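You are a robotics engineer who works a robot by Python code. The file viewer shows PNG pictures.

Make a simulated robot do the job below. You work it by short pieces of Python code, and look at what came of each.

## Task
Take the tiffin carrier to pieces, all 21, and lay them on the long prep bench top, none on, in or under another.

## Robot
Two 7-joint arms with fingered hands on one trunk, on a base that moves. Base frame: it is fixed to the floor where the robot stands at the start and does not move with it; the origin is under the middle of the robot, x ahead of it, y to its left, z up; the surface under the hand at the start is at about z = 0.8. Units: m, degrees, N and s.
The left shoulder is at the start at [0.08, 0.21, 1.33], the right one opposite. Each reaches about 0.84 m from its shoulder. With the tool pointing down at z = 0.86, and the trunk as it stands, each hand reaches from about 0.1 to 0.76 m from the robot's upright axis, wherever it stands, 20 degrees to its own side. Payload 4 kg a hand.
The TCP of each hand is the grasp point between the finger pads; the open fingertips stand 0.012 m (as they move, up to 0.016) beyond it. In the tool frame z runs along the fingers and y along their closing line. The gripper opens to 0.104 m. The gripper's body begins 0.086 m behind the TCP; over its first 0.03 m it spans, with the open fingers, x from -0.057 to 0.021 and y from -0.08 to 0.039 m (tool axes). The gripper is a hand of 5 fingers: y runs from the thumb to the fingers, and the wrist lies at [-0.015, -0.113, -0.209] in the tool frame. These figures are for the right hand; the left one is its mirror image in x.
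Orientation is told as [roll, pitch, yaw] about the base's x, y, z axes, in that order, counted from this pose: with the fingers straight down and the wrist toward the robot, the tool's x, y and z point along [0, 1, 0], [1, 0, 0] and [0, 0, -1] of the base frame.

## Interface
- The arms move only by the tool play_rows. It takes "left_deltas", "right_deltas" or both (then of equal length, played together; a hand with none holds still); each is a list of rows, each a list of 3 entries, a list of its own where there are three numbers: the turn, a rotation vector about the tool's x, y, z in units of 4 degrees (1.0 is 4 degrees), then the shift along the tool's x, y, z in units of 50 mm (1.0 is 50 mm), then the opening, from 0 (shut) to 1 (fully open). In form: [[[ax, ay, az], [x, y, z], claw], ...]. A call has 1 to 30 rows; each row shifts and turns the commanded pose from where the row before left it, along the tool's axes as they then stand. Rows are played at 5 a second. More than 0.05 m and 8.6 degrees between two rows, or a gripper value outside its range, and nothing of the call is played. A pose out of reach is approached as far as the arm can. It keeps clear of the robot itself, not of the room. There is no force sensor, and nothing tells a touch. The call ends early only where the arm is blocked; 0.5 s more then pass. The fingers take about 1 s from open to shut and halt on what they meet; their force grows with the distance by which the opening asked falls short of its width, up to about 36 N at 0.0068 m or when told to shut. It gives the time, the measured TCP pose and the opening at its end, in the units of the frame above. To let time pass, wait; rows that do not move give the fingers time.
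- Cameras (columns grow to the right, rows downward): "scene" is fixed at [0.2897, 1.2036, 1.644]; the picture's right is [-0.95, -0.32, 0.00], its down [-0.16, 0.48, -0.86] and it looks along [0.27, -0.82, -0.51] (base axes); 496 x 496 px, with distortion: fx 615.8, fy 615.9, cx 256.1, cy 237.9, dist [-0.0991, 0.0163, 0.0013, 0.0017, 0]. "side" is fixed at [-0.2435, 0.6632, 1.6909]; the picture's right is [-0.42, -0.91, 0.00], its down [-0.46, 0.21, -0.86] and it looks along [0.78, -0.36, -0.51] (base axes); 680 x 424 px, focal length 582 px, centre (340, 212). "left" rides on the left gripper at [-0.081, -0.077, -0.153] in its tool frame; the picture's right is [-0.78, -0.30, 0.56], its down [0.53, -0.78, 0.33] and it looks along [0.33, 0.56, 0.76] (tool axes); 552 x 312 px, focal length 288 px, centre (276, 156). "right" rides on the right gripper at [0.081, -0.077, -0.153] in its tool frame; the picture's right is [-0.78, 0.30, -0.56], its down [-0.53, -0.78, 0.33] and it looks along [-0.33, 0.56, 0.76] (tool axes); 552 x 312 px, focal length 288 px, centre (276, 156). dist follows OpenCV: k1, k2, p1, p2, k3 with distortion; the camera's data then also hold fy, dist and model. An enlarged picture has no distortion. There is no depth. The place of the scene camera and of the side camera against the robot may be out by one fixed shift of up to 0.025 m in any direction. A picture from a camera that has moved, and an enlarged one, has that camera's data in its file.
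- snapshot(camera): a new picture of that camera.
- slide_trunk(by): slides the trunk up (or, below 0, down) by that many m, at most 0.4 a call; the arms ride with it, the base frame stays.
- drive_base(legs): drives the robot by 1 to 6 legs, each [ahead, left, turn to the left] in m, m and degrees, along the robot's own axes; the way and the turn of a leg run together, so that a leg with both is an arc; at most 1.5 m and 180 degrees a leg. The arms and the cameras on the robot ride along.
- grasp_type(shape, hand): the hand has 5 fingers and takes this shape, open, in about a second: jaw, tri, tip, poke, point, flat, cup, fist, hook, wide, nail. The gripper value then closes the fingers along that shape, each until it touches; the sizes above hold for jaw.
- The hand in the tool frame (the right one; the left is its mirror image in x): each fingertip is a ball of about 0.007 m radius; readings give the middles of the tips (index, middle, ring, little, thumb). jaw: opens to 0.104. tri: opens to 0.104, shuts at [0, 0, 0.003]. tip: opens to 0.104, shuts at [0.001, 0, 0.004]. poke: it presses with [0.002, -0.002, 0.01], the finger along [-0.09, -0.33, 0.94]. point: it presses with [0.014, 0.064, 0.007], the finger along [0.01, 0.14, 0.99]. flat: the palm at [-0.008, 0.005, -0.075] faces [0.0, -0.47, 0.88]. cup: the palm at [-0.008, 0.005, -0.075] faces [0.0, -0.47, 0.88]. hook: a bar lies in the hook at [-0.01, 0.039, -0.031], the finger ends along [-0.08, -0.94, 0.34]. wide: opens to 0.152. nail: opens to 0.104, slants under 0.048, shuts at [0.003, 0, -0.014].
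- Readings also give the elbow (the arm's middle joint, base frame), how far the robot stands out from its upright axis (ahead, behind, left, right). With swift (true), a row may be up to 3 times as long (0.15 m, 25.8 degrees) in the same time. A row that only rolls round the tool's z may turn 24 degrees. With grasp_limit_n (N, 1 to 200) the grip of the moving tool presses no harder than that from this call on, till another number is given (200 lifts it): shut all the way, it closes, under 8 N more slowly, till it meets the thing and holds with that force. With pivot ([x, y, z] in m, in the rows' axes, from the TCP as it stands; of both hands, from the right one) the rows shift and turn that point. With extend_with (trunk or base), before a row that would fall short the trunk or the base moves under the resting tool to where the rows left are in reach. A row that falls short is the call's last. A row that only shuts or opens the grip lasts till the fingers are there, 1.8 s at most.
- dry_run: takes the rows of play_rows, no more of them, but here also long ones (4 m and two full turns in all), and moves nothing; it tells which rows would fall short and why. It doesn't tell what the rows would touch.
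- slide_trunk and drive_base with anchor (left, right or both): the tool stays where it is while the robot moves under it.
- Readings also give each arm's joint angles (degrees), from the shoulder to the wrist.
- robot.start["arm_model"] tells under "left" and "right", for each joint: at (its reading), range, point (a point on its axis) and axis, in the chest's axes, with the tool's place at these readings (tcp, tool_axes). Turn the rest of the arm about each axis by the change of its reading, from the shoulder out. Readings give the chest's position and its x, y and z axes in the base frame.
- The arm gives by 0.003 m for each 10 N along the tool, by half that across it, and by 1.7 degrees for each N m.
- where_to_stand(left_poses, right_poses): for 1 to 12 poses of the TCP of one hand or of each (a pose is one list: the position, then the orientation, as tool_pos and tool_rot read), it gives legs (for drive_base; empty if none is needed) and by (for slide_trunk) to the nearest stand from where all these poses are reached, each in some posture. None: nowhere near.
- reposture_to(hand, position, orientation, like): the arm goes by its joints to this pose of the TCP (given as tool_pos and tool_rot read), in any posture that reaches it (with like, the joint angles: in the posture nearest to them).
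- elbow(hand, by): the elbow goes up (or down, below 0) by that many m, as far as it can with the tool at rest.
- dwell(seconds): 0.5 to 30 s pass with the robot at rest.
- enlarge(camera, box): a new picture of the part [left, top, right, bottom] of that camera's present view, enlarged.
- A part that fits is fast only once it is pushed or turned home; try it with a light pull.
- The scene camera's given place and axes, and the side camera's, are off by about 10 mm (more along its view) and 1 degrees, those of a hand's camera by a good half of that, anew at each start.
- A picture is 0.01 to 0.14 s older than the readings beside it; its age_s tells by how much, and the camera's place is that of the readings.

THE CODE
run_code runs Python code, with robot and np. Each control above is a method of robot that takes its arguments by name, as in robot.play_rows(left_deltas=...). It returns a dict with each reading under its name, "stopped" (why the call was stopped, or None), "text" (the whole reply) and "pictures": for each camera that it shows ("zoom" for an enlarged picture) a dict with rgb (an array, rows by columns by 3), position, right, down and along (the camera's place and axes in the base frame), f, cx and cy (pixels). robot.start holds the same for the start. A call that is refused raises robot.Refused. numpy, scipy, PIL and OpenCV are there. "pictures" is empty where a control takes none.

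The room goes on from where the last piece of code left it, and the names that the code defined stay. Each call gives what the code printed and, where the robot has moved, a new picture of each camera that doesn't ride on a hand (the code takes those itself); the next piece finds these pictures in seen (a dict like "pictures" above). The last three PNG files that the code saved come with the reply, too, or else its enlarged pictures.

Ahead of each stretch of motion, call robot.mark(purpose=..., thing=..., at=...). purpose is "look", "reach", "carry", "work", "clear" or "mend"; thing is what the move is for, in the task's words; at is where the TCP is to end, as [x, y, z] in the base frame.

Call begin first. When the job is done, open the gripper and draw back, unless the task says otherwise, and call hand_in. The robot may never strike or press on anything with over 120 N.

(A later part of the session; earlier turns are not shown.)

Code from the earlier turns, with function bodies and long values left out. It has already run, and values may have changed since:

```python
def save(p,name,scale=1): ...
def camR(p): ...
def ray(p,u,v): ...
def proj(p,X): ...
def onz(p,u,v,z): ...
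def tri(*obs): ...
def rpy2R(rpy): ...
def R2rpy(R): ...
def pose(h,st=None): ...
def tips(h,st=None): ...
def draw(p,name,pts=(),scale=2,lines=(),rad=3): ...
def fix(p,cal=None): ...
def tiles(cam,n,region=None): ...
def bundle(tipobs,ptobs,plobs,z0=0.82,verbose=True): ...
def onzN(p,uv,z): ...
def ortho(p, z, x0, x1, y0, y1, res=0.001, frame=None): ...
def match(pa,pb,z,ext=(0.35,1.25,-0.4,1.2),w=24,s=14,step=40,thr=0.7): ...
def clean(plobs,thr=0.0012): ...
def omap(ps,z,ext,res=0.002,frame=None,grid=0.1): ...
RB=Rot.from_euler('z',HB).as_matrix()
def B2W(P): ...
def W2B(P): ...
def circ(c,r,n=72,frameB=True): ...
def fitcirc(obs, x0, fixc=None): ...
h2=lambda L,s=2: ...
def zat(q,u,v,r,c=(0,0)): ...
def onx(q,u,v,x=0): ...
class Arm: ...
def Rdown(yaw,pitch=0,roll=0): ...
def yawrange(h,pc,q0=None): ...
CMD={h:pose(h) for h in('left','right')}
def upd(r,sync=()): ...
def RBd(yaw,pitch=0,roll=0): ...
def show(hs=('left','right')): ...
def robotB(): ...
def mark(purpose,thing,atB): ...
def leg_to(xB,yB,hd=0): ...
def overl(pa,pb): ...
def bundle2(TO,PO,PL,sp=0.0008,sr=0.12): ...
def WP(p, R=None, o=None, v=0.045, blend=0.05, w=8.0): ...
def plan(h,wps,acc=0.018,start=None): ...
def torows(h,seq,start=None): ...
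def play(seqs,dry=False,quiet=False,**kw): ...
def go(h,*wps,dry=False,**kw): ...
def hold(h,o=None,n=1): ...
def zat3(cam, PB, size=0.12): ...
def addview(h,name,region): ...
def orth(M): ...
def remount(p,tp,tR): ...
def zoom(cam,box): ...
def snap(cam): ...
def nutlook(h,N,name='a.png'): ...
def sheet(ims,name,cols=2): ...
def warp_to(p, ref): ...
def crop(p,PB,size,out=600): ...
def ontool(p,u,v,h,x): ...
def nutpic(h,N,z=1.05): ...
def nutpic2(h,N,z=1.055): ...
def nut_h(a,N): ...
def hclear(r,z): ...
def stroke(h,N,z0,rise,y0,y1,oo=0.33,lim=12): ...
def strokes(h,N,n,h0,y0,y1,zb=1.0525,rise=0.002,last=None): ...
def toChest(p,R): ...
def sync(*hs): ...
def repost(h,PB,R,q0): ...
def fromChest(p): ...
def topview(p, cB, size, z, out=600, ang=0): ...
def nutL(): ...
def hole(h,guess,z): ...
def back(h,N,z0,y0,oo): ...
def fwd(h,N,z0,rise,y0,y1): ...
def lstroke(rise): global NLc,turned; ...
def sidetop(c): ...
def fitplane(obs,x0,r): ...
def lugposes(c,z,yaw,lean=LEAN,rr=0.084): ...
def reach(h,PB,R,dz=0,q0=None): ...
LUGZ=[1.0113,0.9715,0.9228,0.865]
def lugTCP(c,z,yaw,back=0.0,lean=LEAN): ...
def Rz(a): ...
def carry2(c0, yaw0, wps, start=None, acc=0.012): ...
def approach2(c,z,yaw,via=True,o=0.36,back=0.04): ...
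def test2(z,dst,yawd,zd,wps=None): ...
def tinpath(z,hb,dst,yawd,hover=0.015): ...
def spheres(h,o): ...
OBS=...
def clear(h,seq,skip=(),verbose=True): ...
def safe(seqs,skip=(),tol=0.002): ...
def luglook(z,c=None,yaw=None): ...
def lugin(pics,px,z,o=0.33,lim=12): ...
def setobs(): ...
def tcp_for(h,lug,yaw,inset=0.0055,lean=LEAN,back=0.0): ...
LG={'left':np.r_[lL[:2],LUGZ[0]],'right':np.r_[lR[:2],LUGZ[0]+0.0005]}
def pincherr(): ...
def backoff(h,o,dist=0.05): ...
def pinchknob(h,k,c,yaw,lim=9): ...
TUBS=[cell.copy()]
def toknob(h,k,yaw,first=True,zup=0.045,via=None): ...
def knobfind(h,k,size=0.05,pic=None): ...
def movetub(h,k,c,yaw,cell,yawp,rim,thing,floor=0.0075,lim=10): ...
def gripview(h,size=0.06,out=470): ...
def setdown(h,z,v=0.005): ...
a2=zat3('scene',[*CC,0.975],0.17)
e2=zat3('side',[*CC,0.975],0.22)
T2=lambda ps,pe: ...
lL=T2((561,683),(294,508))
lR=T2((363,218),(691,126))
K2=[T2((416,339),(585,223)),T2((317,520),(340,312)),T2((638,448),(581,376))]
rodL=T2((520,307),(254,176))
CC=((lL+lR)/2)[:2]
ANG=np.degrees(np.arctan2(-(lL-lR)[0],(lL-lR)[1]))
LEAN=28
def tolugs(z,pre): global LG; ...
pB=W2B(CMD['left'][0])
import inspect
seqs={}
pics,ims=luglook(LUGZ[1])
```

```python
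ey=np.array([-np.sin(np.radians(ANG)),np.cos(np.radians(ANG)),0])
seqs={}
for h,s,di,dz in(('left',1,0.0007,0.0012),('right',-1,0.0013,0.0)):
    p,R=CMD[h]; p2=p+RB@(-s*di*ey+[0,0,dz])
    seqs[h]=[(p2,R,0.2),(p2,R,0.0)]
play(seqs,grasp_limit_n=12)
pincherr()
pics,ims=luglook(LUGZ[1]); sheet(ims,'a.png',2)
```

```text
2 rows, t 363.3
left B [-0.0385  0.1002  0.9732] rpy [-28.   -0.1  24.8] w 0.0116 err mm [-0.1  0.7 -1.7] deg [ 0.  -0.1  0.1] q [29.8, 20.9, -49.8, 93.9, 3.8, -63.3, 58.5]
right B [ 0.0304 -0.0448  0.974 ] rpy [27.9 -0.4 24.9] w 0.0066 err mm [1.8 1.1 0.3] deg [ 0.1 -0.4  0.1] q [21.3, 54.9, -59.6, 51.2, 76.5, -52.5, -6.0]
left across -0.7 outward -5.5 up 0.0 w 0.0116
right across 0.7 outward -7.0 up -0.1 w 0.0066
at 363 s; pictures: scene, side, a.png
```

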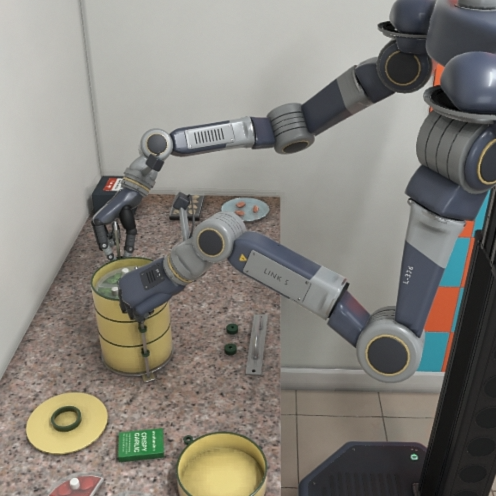

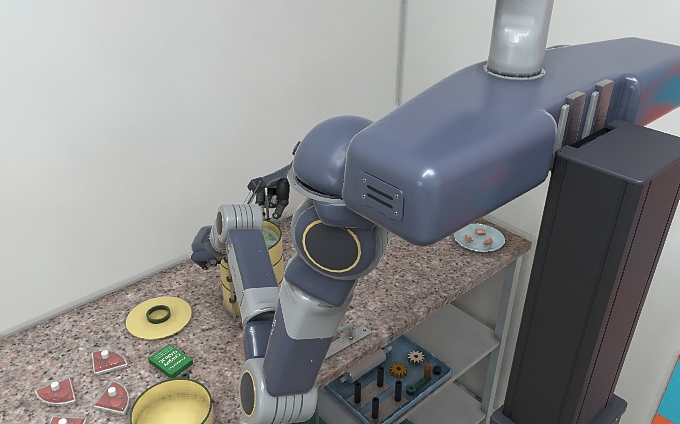

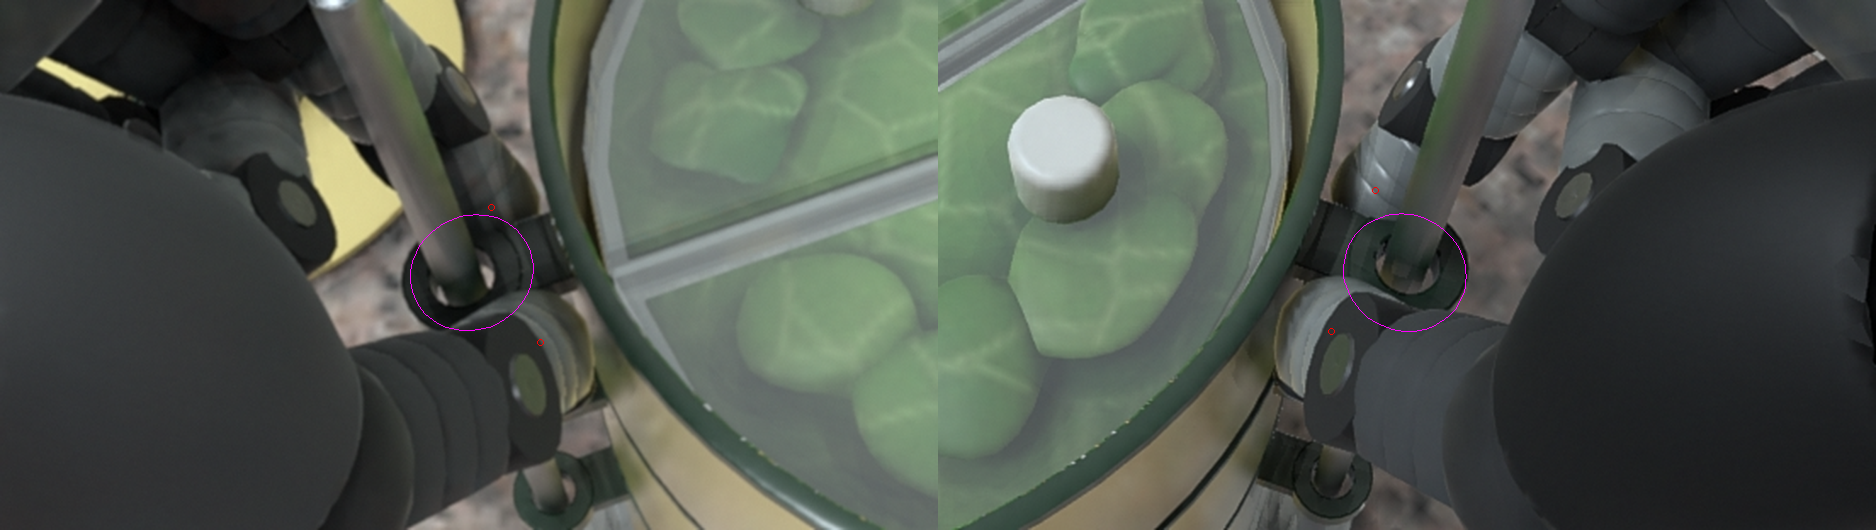

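```python
dst=np.array([-0.198,-0.35]); yawd=-45; z=LUGZ[1]; hb=0.045
full=carry2([*CC,z],ANG,tinpath(z,hb,dst,yawd,0.016))
print(safe(full,skip=('stack','rodL','rodR','table')))
mark('carry','second tin',[*dst,0.8+hb])
play(carry2([*CC,z],ANG,[WP([*CC,z+0.025],ANG,v=0.01)]))
pics,ims=luglook(z+0.025); sheet(ims,'a.png',2)
for h in LG: print(h, W2B(tips(h)[[0,4]]), np.linalg.norm(tips(h)[0]-tips(h)[4]))
```

```text
left near: {}
right near: {}
True
3 rows, t 364.4
left B [-0.0369  0.1016  0.9974] rpy [-27.9  -0.2  24.8] w 0.0083 err mm [ 1.5  2.1 -2.5] deg [ 0.2 -0.1 -0. ] q [29.0, 23.2, -48.8, 96.6, 5.3, -67.7, 58.7]
right B [ 0.0287 -0.0438  0.9971] rpy [28.  -0.3 24.9] w 0.0066 err mm [ 0.   2.  -1.6] deg [ 0.1 -0.3  0.1] q [22.2, 56.3, -59.4, 54.4, 75.2, -54.9, -2.5]
left [[-0.0265  0.1024  0.9944]
 [-0.0459  0.0951  0.995 ]] 0.02076487418695329
right [[ 0.0359 -0.0377  0.9943]
 [ 0.0171 -0.047   0.9947]] 0.021012615258458416
at 364 s; pictures: scene, side, a.png
```

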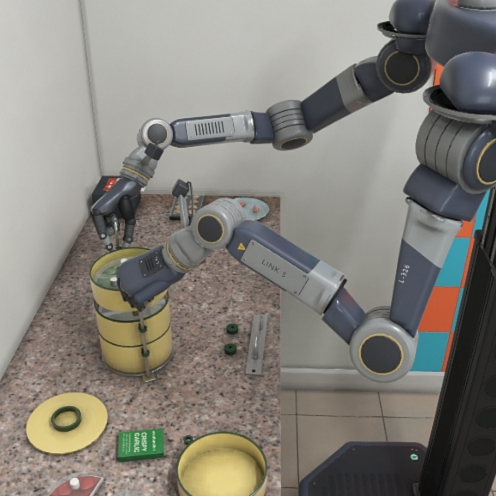

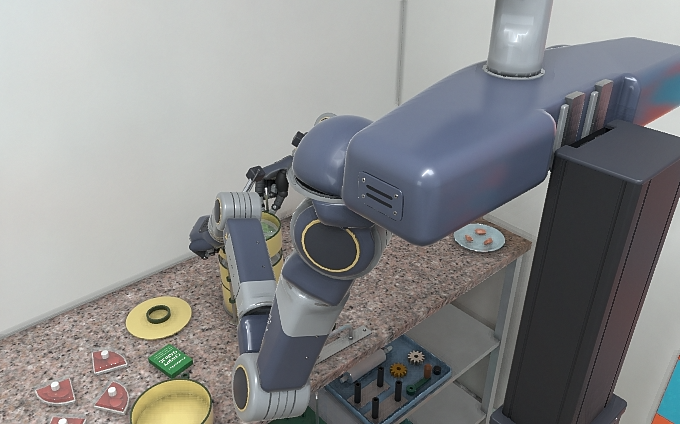

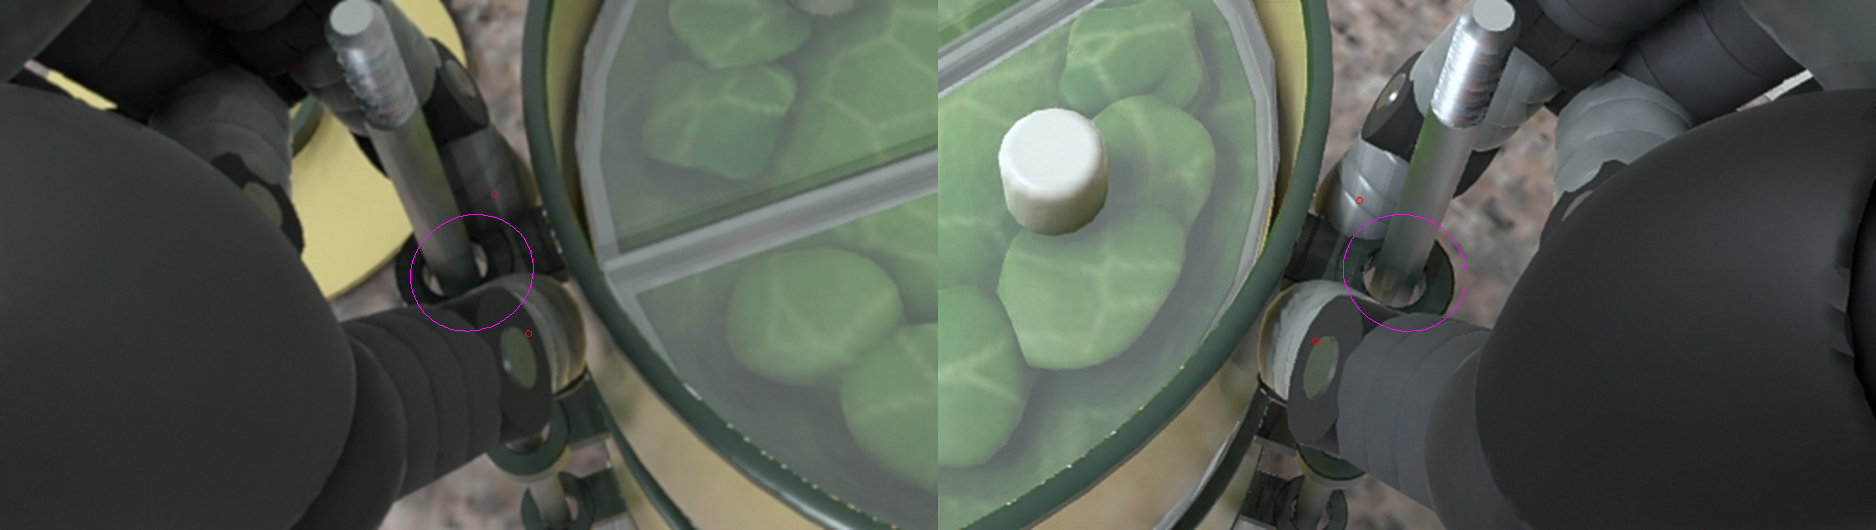

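```python
z1=z+0.025
wps=tinpath(z1,0.048,dst,yawd,0.012)
full=carry2([*CC,z1],ANG,wps)
assert safe(full,skip=('stack','rodL','rodR','table'))
play(full)
zc=0.8+0.048+0.012
pics,ims=luglook(zc,dst,yawd); sheet(ims,'a.png',2)
for h in LG: print(h, W2B(tips(h)[[0,4]]), np.linalg.norm(tips(h)[0]-tips(h)[4]))
```

```text
left near: {}
right near: {}
29 rows, t 371.3
left B [-0.1402 -0.2915  0.8625] rpy [-28.1   0.  -44.8] w 0.0003 err mm [ 1.   1.7 -0.9] deg [-0.1  0.1  0.1] q [-35.0, 53.2, -40.0, 18.2, 73.4, -33.0, -14.9]
right B [-0.2548 -0.4074  0.865 ] rpy [ 28.4  -0.3 -45.2] w 0.0 err mm [-0.4 -1.   2.8] deg [ 0.1 -0.5 -0.1] q [89.5, -12.7, -22.8, 97.8, 36.0, -61.9, -24.2]
left [[-0.1407 -0.2986  0.8603]
 [-0.1449 -0.2889  0.8598]] 0.010475686135046246
right [[-0.2491 -0.407   0.8635]
 [-0.2566 -0.4024  0.8639]] 0.008761849119906125
at 371 s; pictures: scene, side, a.png
```

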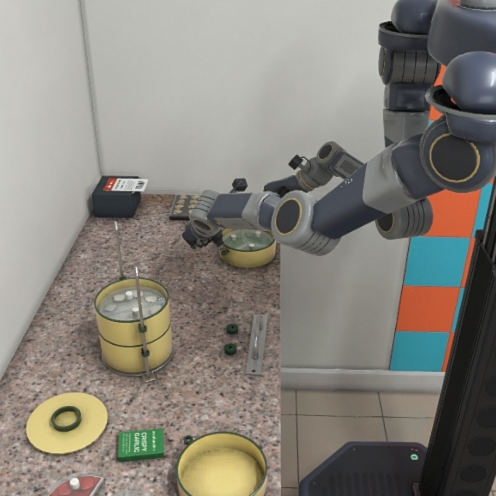

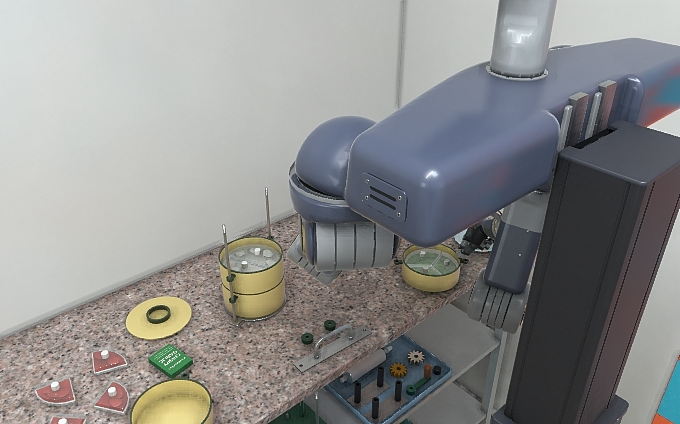

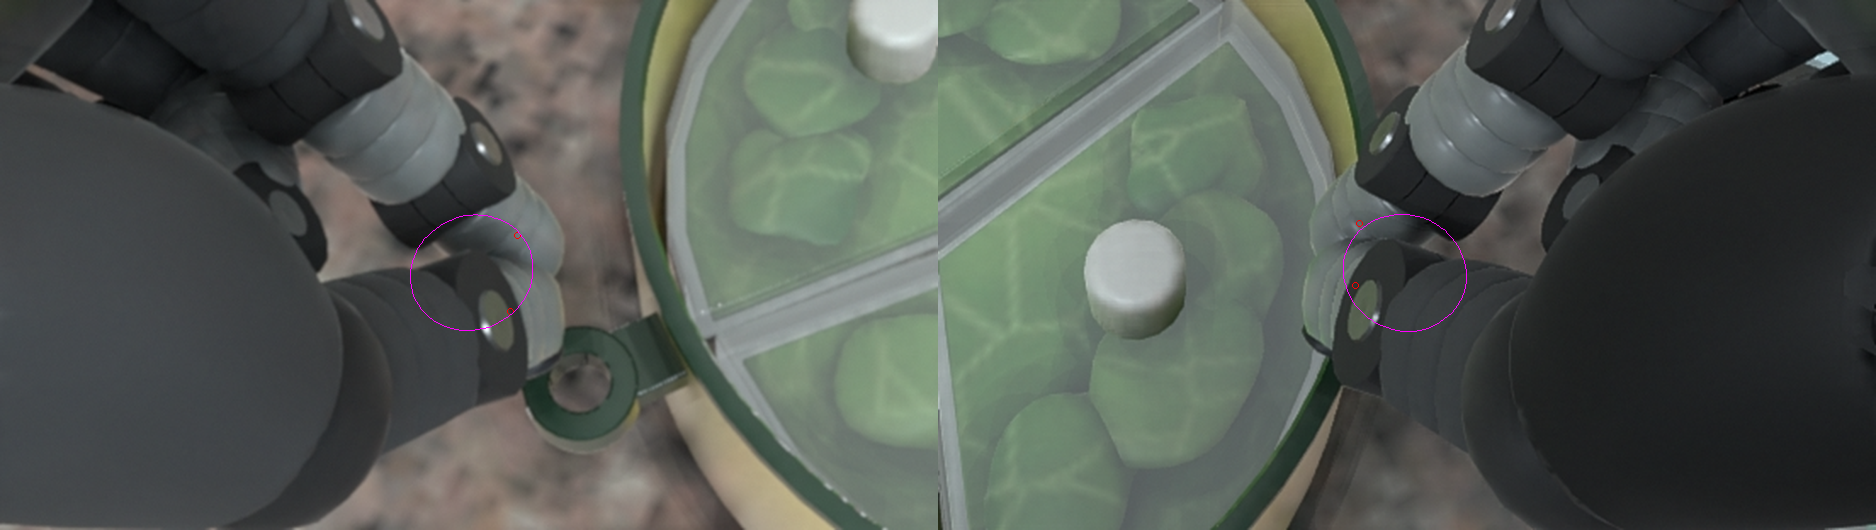

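```python
pl=snap('left');pr=snap('right')
s1=zat3('scene',[*dst,0.83],0.35); s2=zat3('side',[*dst,0.83],0.35)
sheet([draw(fix(pl),None,[],1.6),draw(fix(pr),None,[],1.6),draw(fix(s1),None,[],1.5,[circ([*dst,0.853],0.0685)]),draw(fix(s2),None,[],1.3,[circ([*dst,0.853],0.0685)])],'a.png',2)
```

```text
at 371 s; pictures: a.png
```

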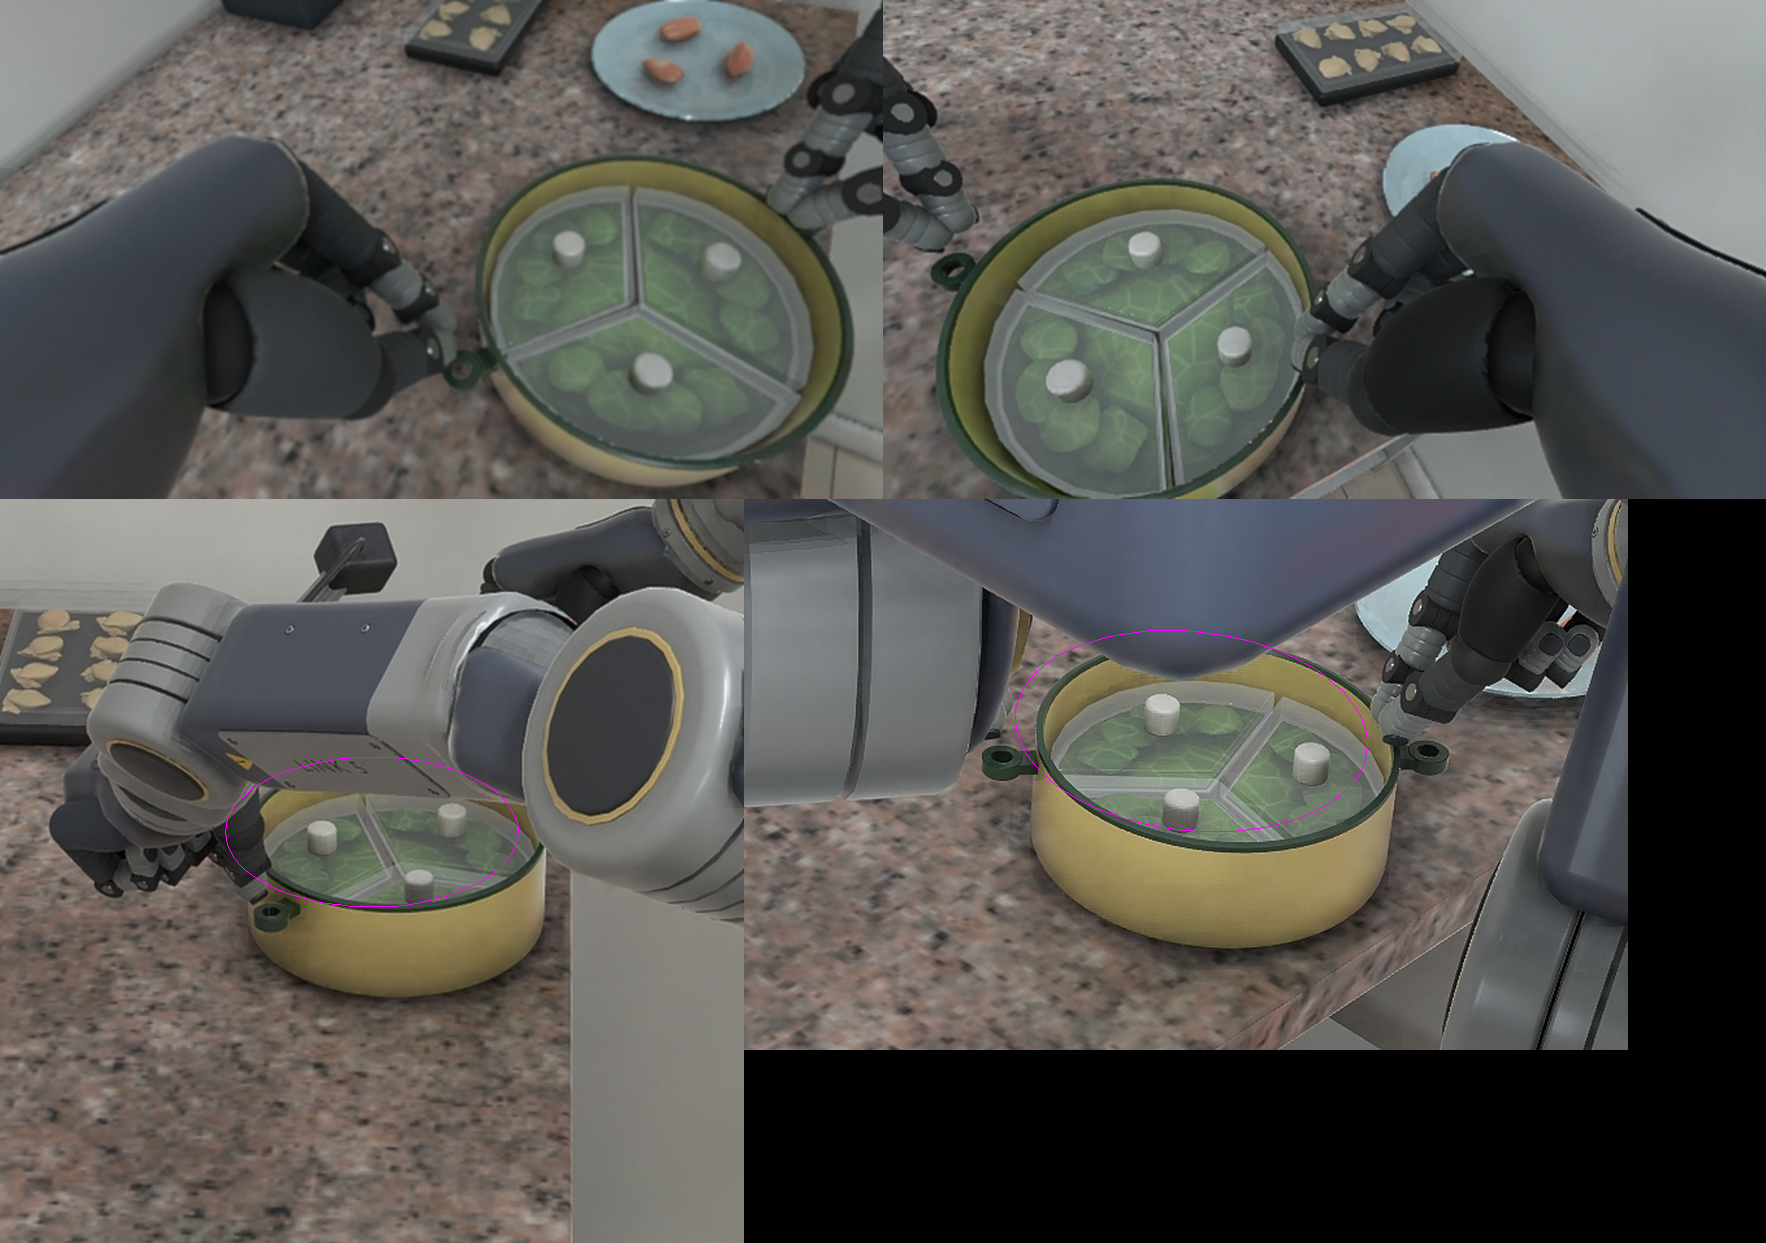

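```python
L=[(569,243),(722,258),(652,369)]; Rr=[(261,244),(352,340),(185,378)]
K2n=[]
for a,b in zip(L,Rr):
    X,res=tri((fix(pl),a[0]/1.6,a[1]/1.6),(fix(pr),b[0]/1.6,b[1]/1.6)); print(W2B(X),res); K2n.append(W2B(X))
K2n=np.array(K2n); c2=K2n.mean(0); print(c2)
X,res=tri((fix(s2),(1000-744)/1.3,(756-499)/1.3),(fix(pl),462/1.6,369/1.6),(fix(pr),(953-883)/1.6,266/1.6)); print('left lug',W2B(X),res)
print(W2B(onz(fix(s2),(1428-744)/1.3,(751-499)/1.3,W2B(X)[2]) if True else 0))
a=zat3('scene',[*CC,0.93],0.25); b=zat3('side',[*CC,0.93],0.25)
sheet([draw(fix(a),None,[],1.6,[circ([*CC,0.932],0.0685)]),draw(fix(b),None,[],1.6,[circ([*CC,0.932],0.0685)])],'a.png',2)
```

```text
[-0.1722 -0.3622  0.8448] [0.0006, 0.0006]
[-0.2333 -0.3815  0.8435] [0.0, 0.0]
[-0.2202 -0.3197  0.8436] [0.001, 0.001]
[-0.2085 -0.3545  0.844 ]
left lug [-0.1538 -0.2885  0.8449] [0.0004, 0.0002, 0.0003]
[-0.2633 -0.417   0.8449]
at 371 s; pictures: a.png
```

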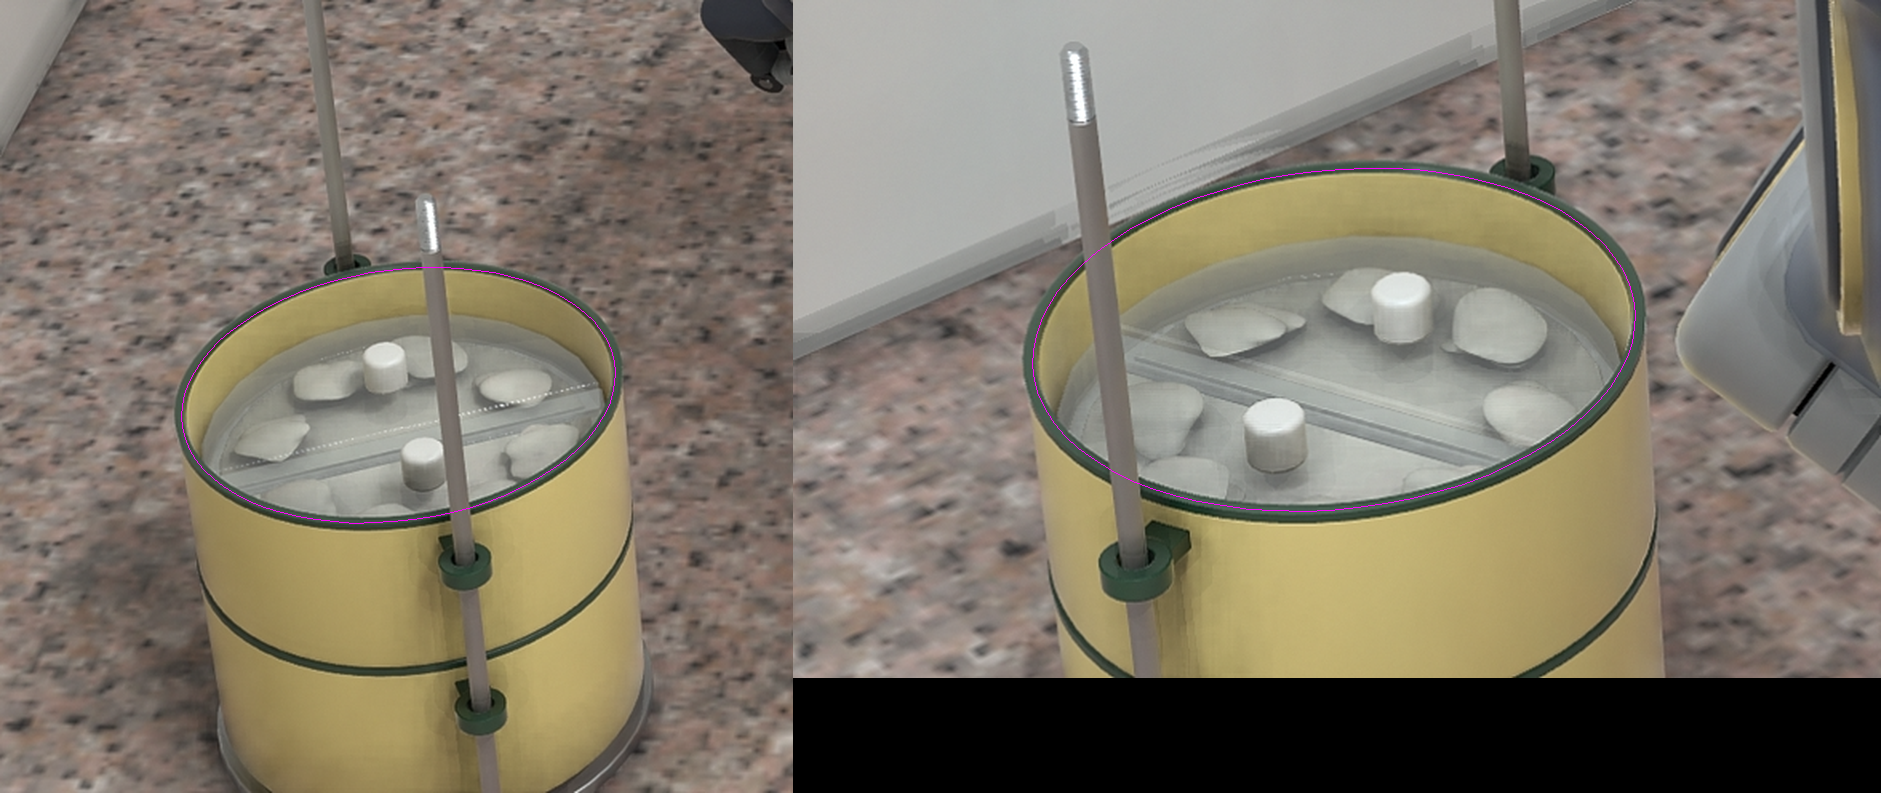

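```python
K3=[]
for u,v in[((384,354),(1401-793,286)),((422,449),(1274-793,413))]:
    X,res=tri((fix(a),u[0]/1.6,u[1]/1.6),(fix(b),v[0]/1.6,v[1]/1.6)); print(W2B(X),res); K3.append(W2B(X))
K3=np.array(K3); d=K3[1]-K3[0]; print(K3.mean(0),np.degrees(np.arctan2(d[1],d[0]))-90,np.linalg.norm(d)/2)
T2c=np.array([-0.2085,-0.3535]); OBS['tin2']=(*T2c,0.069,0.852); OBS['stack']=(*CC,0.069,0.933)
ext=(-0.32,0.26,-0.68,0.1)
sheet([omap([pl],0.8,ext,0.001,1,0.1),omap([pr],0.8,ext,0.001,1,0.1)],'a.png',2)
```

```text
[0.0065 0.0013 0.9273] [0.0002, 0.0002]
[-0.0163  0.0515  0.9273] [0.0, 0.0]
[-0.0049  0.0264  0.9273] 24.368150681408935 0.027585974456522385
at 371 s; pictures: a.png
```

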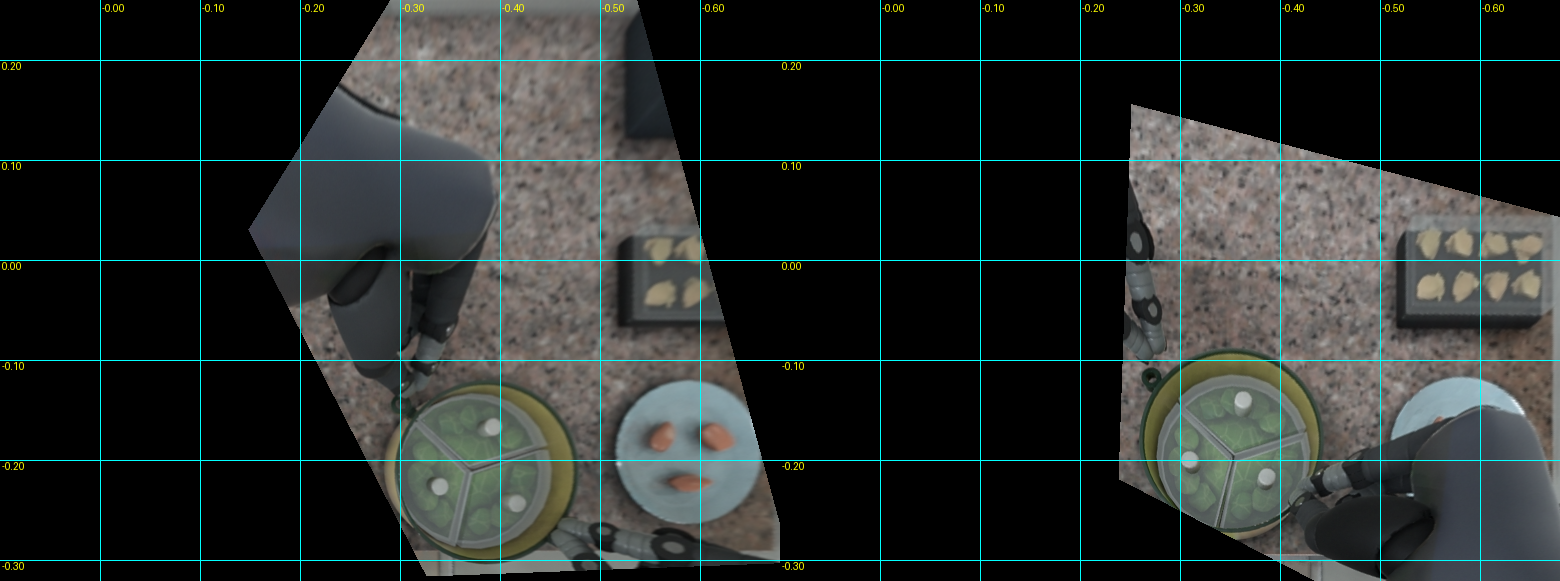

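```python
OBS['tray']=(-0.02,-0.57,0.062,0.83); OBS['plate']=(-0.193,-0.587,0.072,0.825); OBS['box']=(0.18,-0.59,0.085,0.9)
K2n[:,2]=0.844
kB=K2n[1]; k3r=K3[0]; Y3=24.4
exv=np.array([np.cos(np.radians(Y3)),np.sin(np.radians(Y3)),0])
sync('left','right')
pR=W2B(CMD['right'][0]); pL=W2B(CMD['left'][0])
sr=plan('right',[WP(pR+[-0.003,-0.003,0.04],None,0.1,v=0.025,blend=0.02),WP(kB+[0,0,0.065],-30,0.28,blend=0.02),WP(kB+[0,0,0.028],-30,0.27,v=0.02)])
sl=plan('left',[WP(pL+[0,0.03,0.09],None,0.15,v=0.035,blend=0.05),WP(k3r-0.14*exv+[0,0,0.075],Y3,0.28,blend=0.05),WP(k3r+[0,0,0.06],Y3,0.28,v=0.03,blend=0.02),WP(k3r+[0,0,0.028],Y3,0.27,v=0.02)])
print(len(sr),len(sl))
print(safe({'right':[sr[0]]*0+sr,'left':sl},skip=()))
```

```text
7 17
right near: {'tin2': (0.009, 6, 0)}
left near: {'stack': (0.0113, 16, 0)}
True
at 371 s; pictures: scene, side
```

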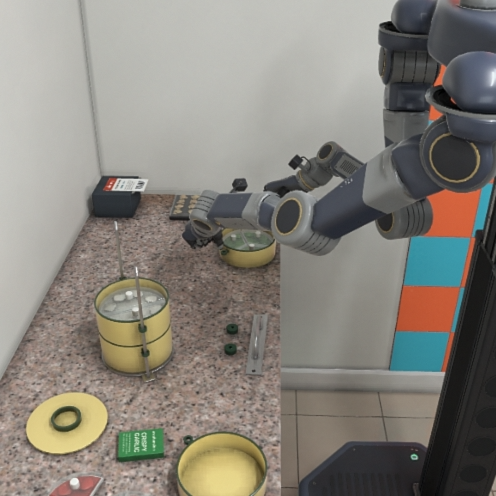

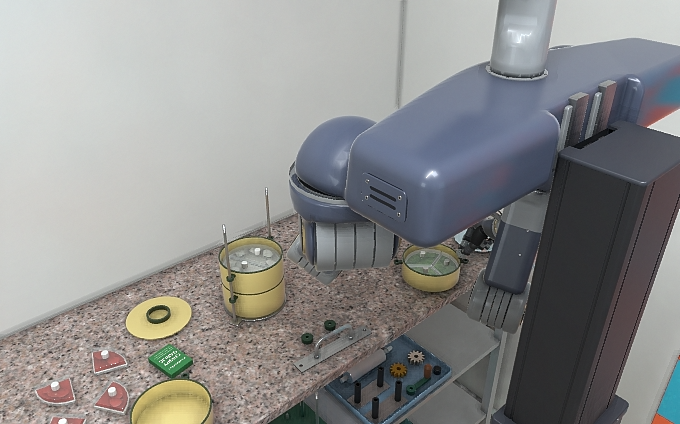

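```python
mark('reach','inner tubs',kB+[0,0,0.028])
play({'right':hold('right',None,4)+sr,'left':sl})
cB,r,T=knobfind('right',kB); print(cB,r,np.round((cB-kB[:2])*1000,1))
c3,r3,T3=knobfind('left',k3r); print(c3,r3,np.round((c3-k3r[:2])*1000,1))
sheet([T,draw(fix(snap('right')),None,[],1.6),T3,draw(fix(snap('left')),None,[],1.6)],'a.png',2)
```

```text
17 rows, t 375.9
right B [-0.2306 -0.3817  0.8672] rpy [ -0.1   0.1 -29.8] w 0.0285 err mm [ 2.6 -0.2 -4.8] deg [-0.   0.1  0.2] q [76.0, -13.3, -34.1, 104.1, 2.0, -57.1, -15.8]
left B [0.006  0.0021 0.9549] rpy [-0.1  0.  24.4] w 0.029 err mm [-0.5  0.9 -0.4] deg [-0.1 -0.  -0. ] q [-6.3, 50.7, -51.6, 57.4, 2.1, -81.9, 73.4]
[-0.2329 -0.3824] 0.0059413803110051795 [ 0.4 -0.9]
[0.0115 0.0092] 0.009585927185202275 [5.  7.9]
at 376 s; pictures: scene, side, a.png
```

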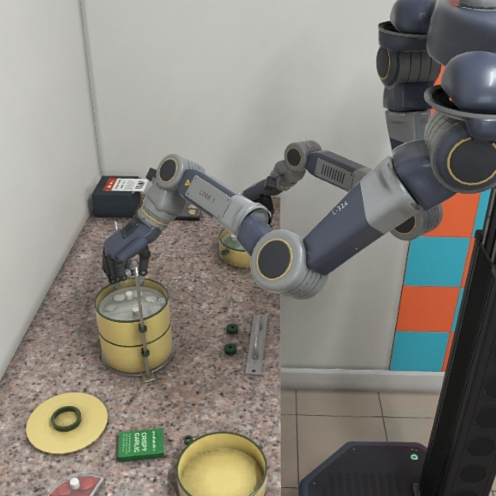

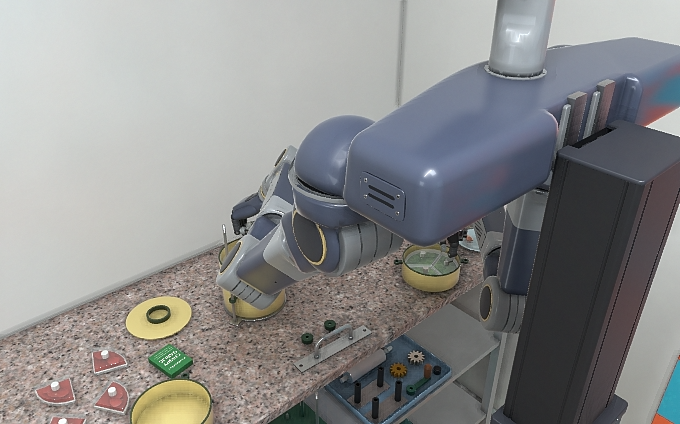

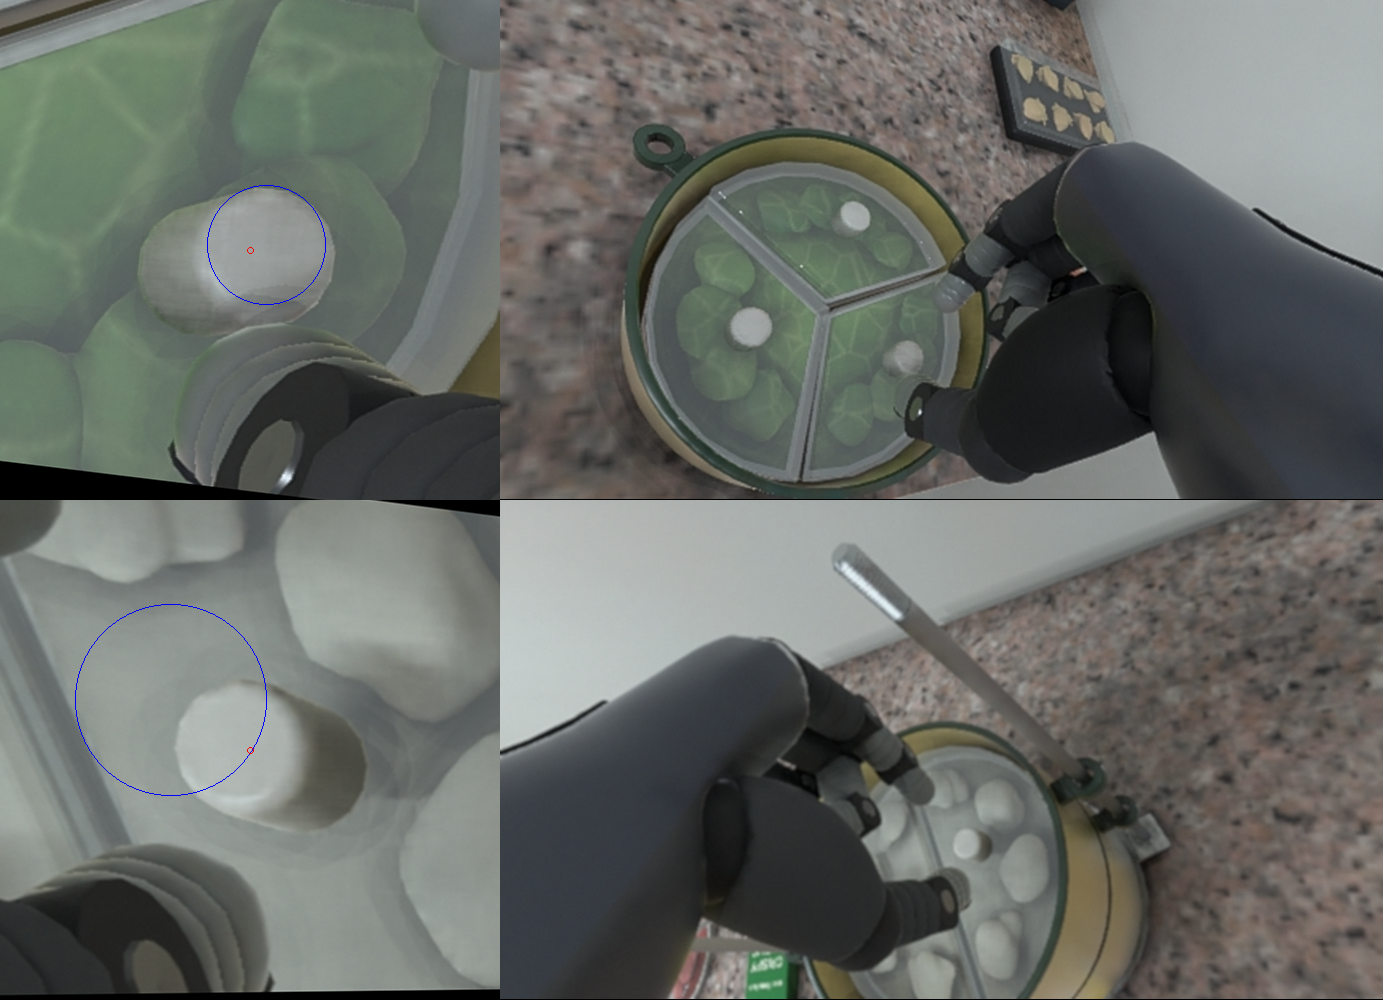

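```python
c3=np.array([0.0067,0.0022])
mark('reach','first half tub of the third tin',k3r)
zg=pinchknob('left',k3r,c3,Y3,12); print(zg, np.linalg.norm(tips('left')[0]-tips('left')[4]))
cell=np.array([-0.185,0.6]); zd=zg-0.079
mark('carry','first half tub of the third tin',[*cell,zd])
p=W2B(CMD['left'][0])
play({'left':plan('left',[WP(p+[0,0,0.068],None,v=0.016)])})
print(np.linalg.norm(tips('left')[0]-tips('left')[4]))
a=zat3('scene',[*CC,0.96],0.25)
sheet([draw(fix(snap('left')),None,[],1.6),draw(fix(a),None,[],1.3)],'a.png',2)
```

```text
before closing, knob from pinch mm [-1.1  2.8 -0.3]
width 0.0083 [-0.0021, 0.0104, 0.0048] [-0.0001, -0.0116, 0.0031]
0.9278 0.022156037551872825
5 rows, t 380.0
left B [0.0076 0.0023 0.9972] rpy [-0.1  0.  24.4] w 0.0071 err mm [ 1.1 -0.4  1.9] deg [-0.1 -0.  -0. ] q [-5.6, 53.8, -50.7, 61.3, 4.1, -87.6, 71.3]
0.021125813593800325
at 380 s; pictures: scene, side, a.png
```

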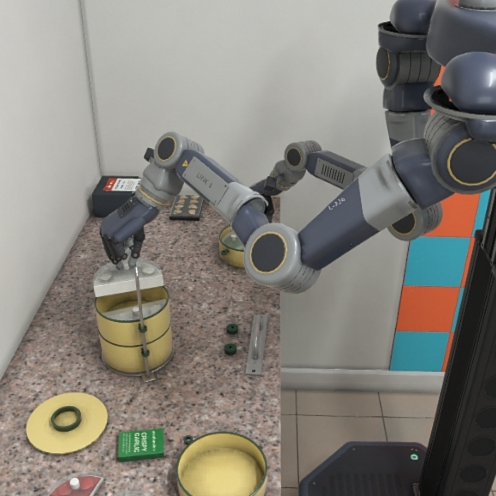

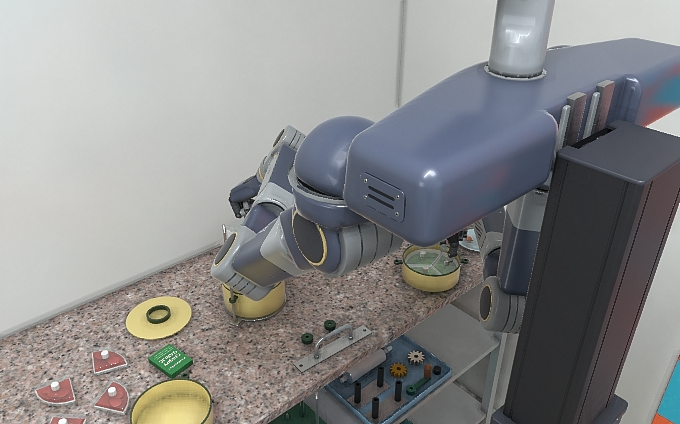

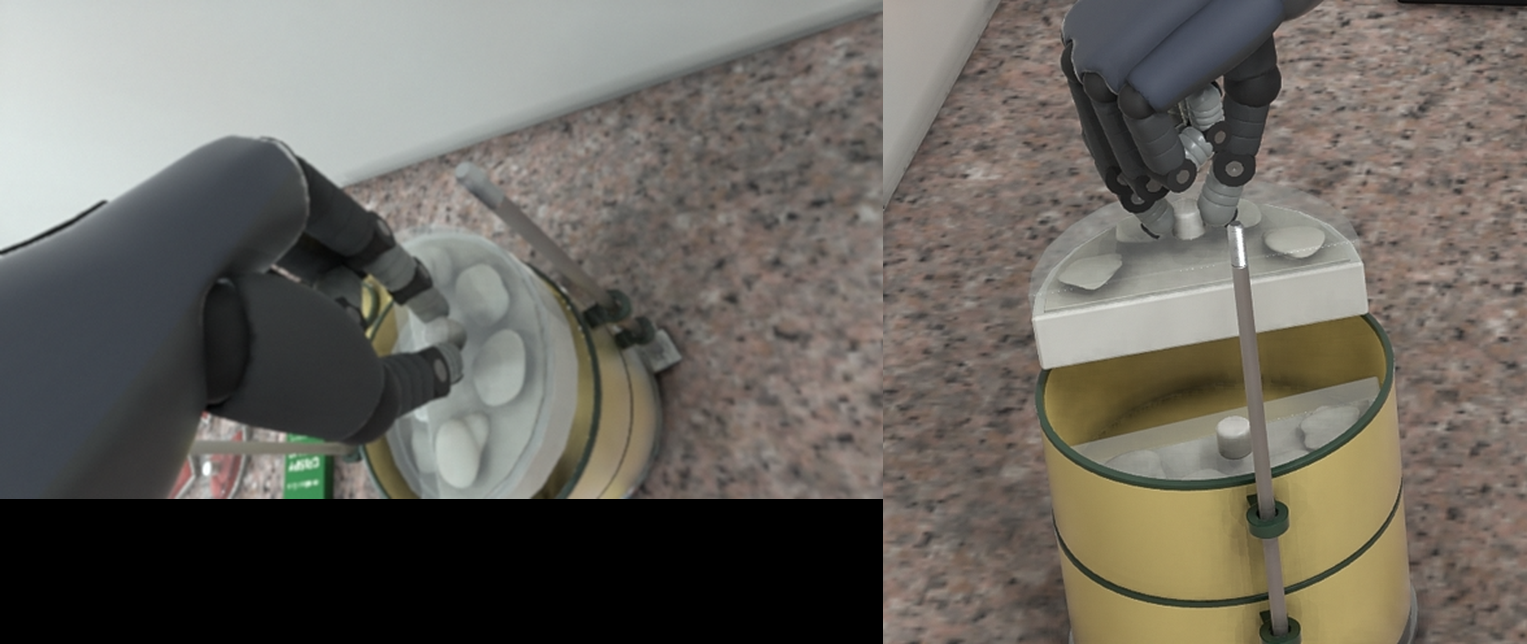

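```python
eu=np.array([-exv[1],exv[0],0])
for sgn,uv in((1,((1042-883)/1.3,369/1.3)),(-1,((1368-883)/1.3,313/1.3))):
    o,dv=ray(fix(a),*uv); oB=W2B(o); dB=RB.T@dv; t=((np.r_[CC,0]+eu*0.0-oB)@eu)/(dB@eu); print('bottom corner',oB+t*dB)
p=W2B(CMD['left'][0])
wps=[WP(p-0.19*exv+[0,0,0.0],None,v=0.028,blend=0.07),WP([*cell,0.92],Y3+6,v=0.036,blend=0.04),WP([*cell,zd+0.006],Y3+6,v=0.018)]
seq=plan('left',wps,acc=0.012)
# clearance of the carried tub to the rods
P=np.array([W2B(s[0]) for s in seq]); print([np.round(np.min(np.linalg.norm(P[:,:2]+0.0276*eu[:2]+sg*0.063*exv[:2]-rodL[:2],axis=1)),3) for sg in(1,0,-1)])
assert safe({'left':seq})
play({'left':seq}); print(np.linalg.norm(tips('left')[0]-tips('left')[4]))
b=zat3('side',[*cell,0.82],0.25) if False else None
sheet([draw(fix(snap('left')),None,[],1.6)],'a.png',2)
```

```text
bottom corner [0.0554 0.0538 0.9544]
bottom corner [-0.0628  0.0002  0.9467]
[np.float64(0.084), np.float64(0.085), np.float64(0.115)]
left near: {}
28 rows, t 386.7
left B [-0.1873  0.5992  0.8545] rpy [-0.   0.1 30.6] w 0.0072 err mm [-2.3 -0.8 -0.3] deg [-0.1  0.1  0.2] q [81.9, 31.1, -44.3, 62.8, 31.2, -50.6, -16.7]
0.022667598020081427
at 387 s; pictures: scene, side, a.png
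```

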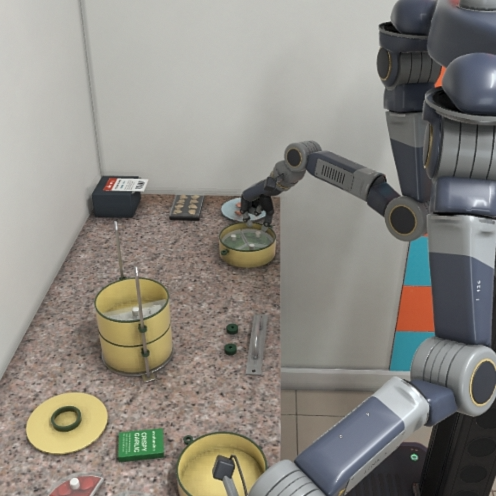

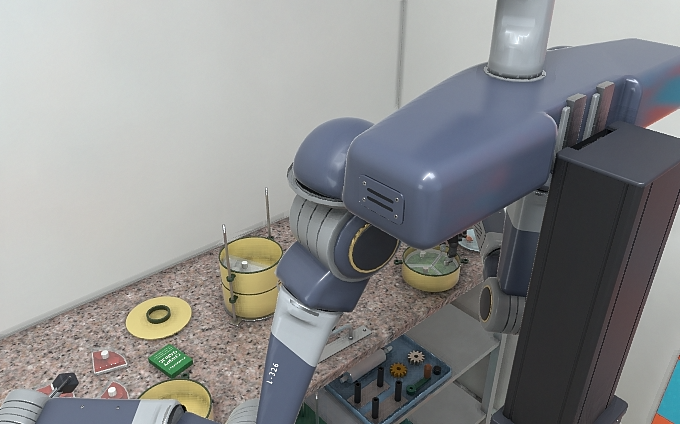

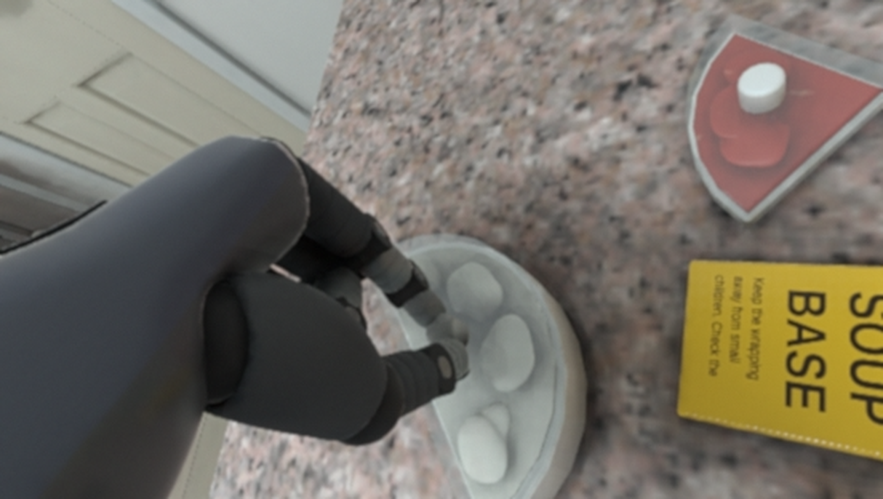

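```python
setdown('left',0.8468)
TUBS.append(cell.copy()); OBS['half0']=(*cell,0.066,0.836); OBS['half0k']=(*cell,0.007,0.848)
mark('clear','first half tub of the third tin',[*cell,0.9])
p,R=CMD['left']
play({'left':hold('left',0.3)+plan('left',[WP(W2B(p)+[0,0,0.055],None,0.32,v=0.025)],start=(p,R,0.3))})
im1=draw(fix(snap('left')),None,[],1.6)
src=inspect.getsource(movetub).replace("if ST[h+'_grip_width']<0.006","if np.linalg.norm(tips(h)[0]-tips(h)[4])<0.017").replace("0.045,zd+0.001","0.052,zd+0.001").replace("0.85+(zd-0.8)+0.012","0.856+(zd-0.8)+0.012")
exec(src)
mark('reach','first green tub',kB)
cB=np.array([-0.2333,-0.3831])
im2=movetub('right',kB,cB,-30,np.array([0.06,-0.365]),-20,0.852,'first green tub',lim=11)
sheet([im1,im2],'a.png',2)
```

```text
set down from 0.8545 to [-0.1876  0.5982  0.8499] aim 0.8468
set down from 0.8499 to [-0.1865  0.5977  0.8496] aim 0.8468
4 rows, t 390.1
left B [-0.1891  0.5987  0.8978] rpy [-0.1  0.1 30.6] w 0.0312 err mm [-4.1 -1.3 -1.2] deg [-0.1  0.   0.3] q [82.5, 32.4, -42.8, 69.7, 30.1, -58.2, -14.3]
before closing, knob from pinch mm [0.6 2.6 2.5]
width 0.019 [0.0014, 0.011, 0.0017] [0.0, -0.0131, 0.0016]
right near: {}
width 0.0142
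set down from 0.8424 to [ 0.0575 -0.3666  0.8392] aim 0.8379
at 397 s; pictures: scene, side, a.png
```

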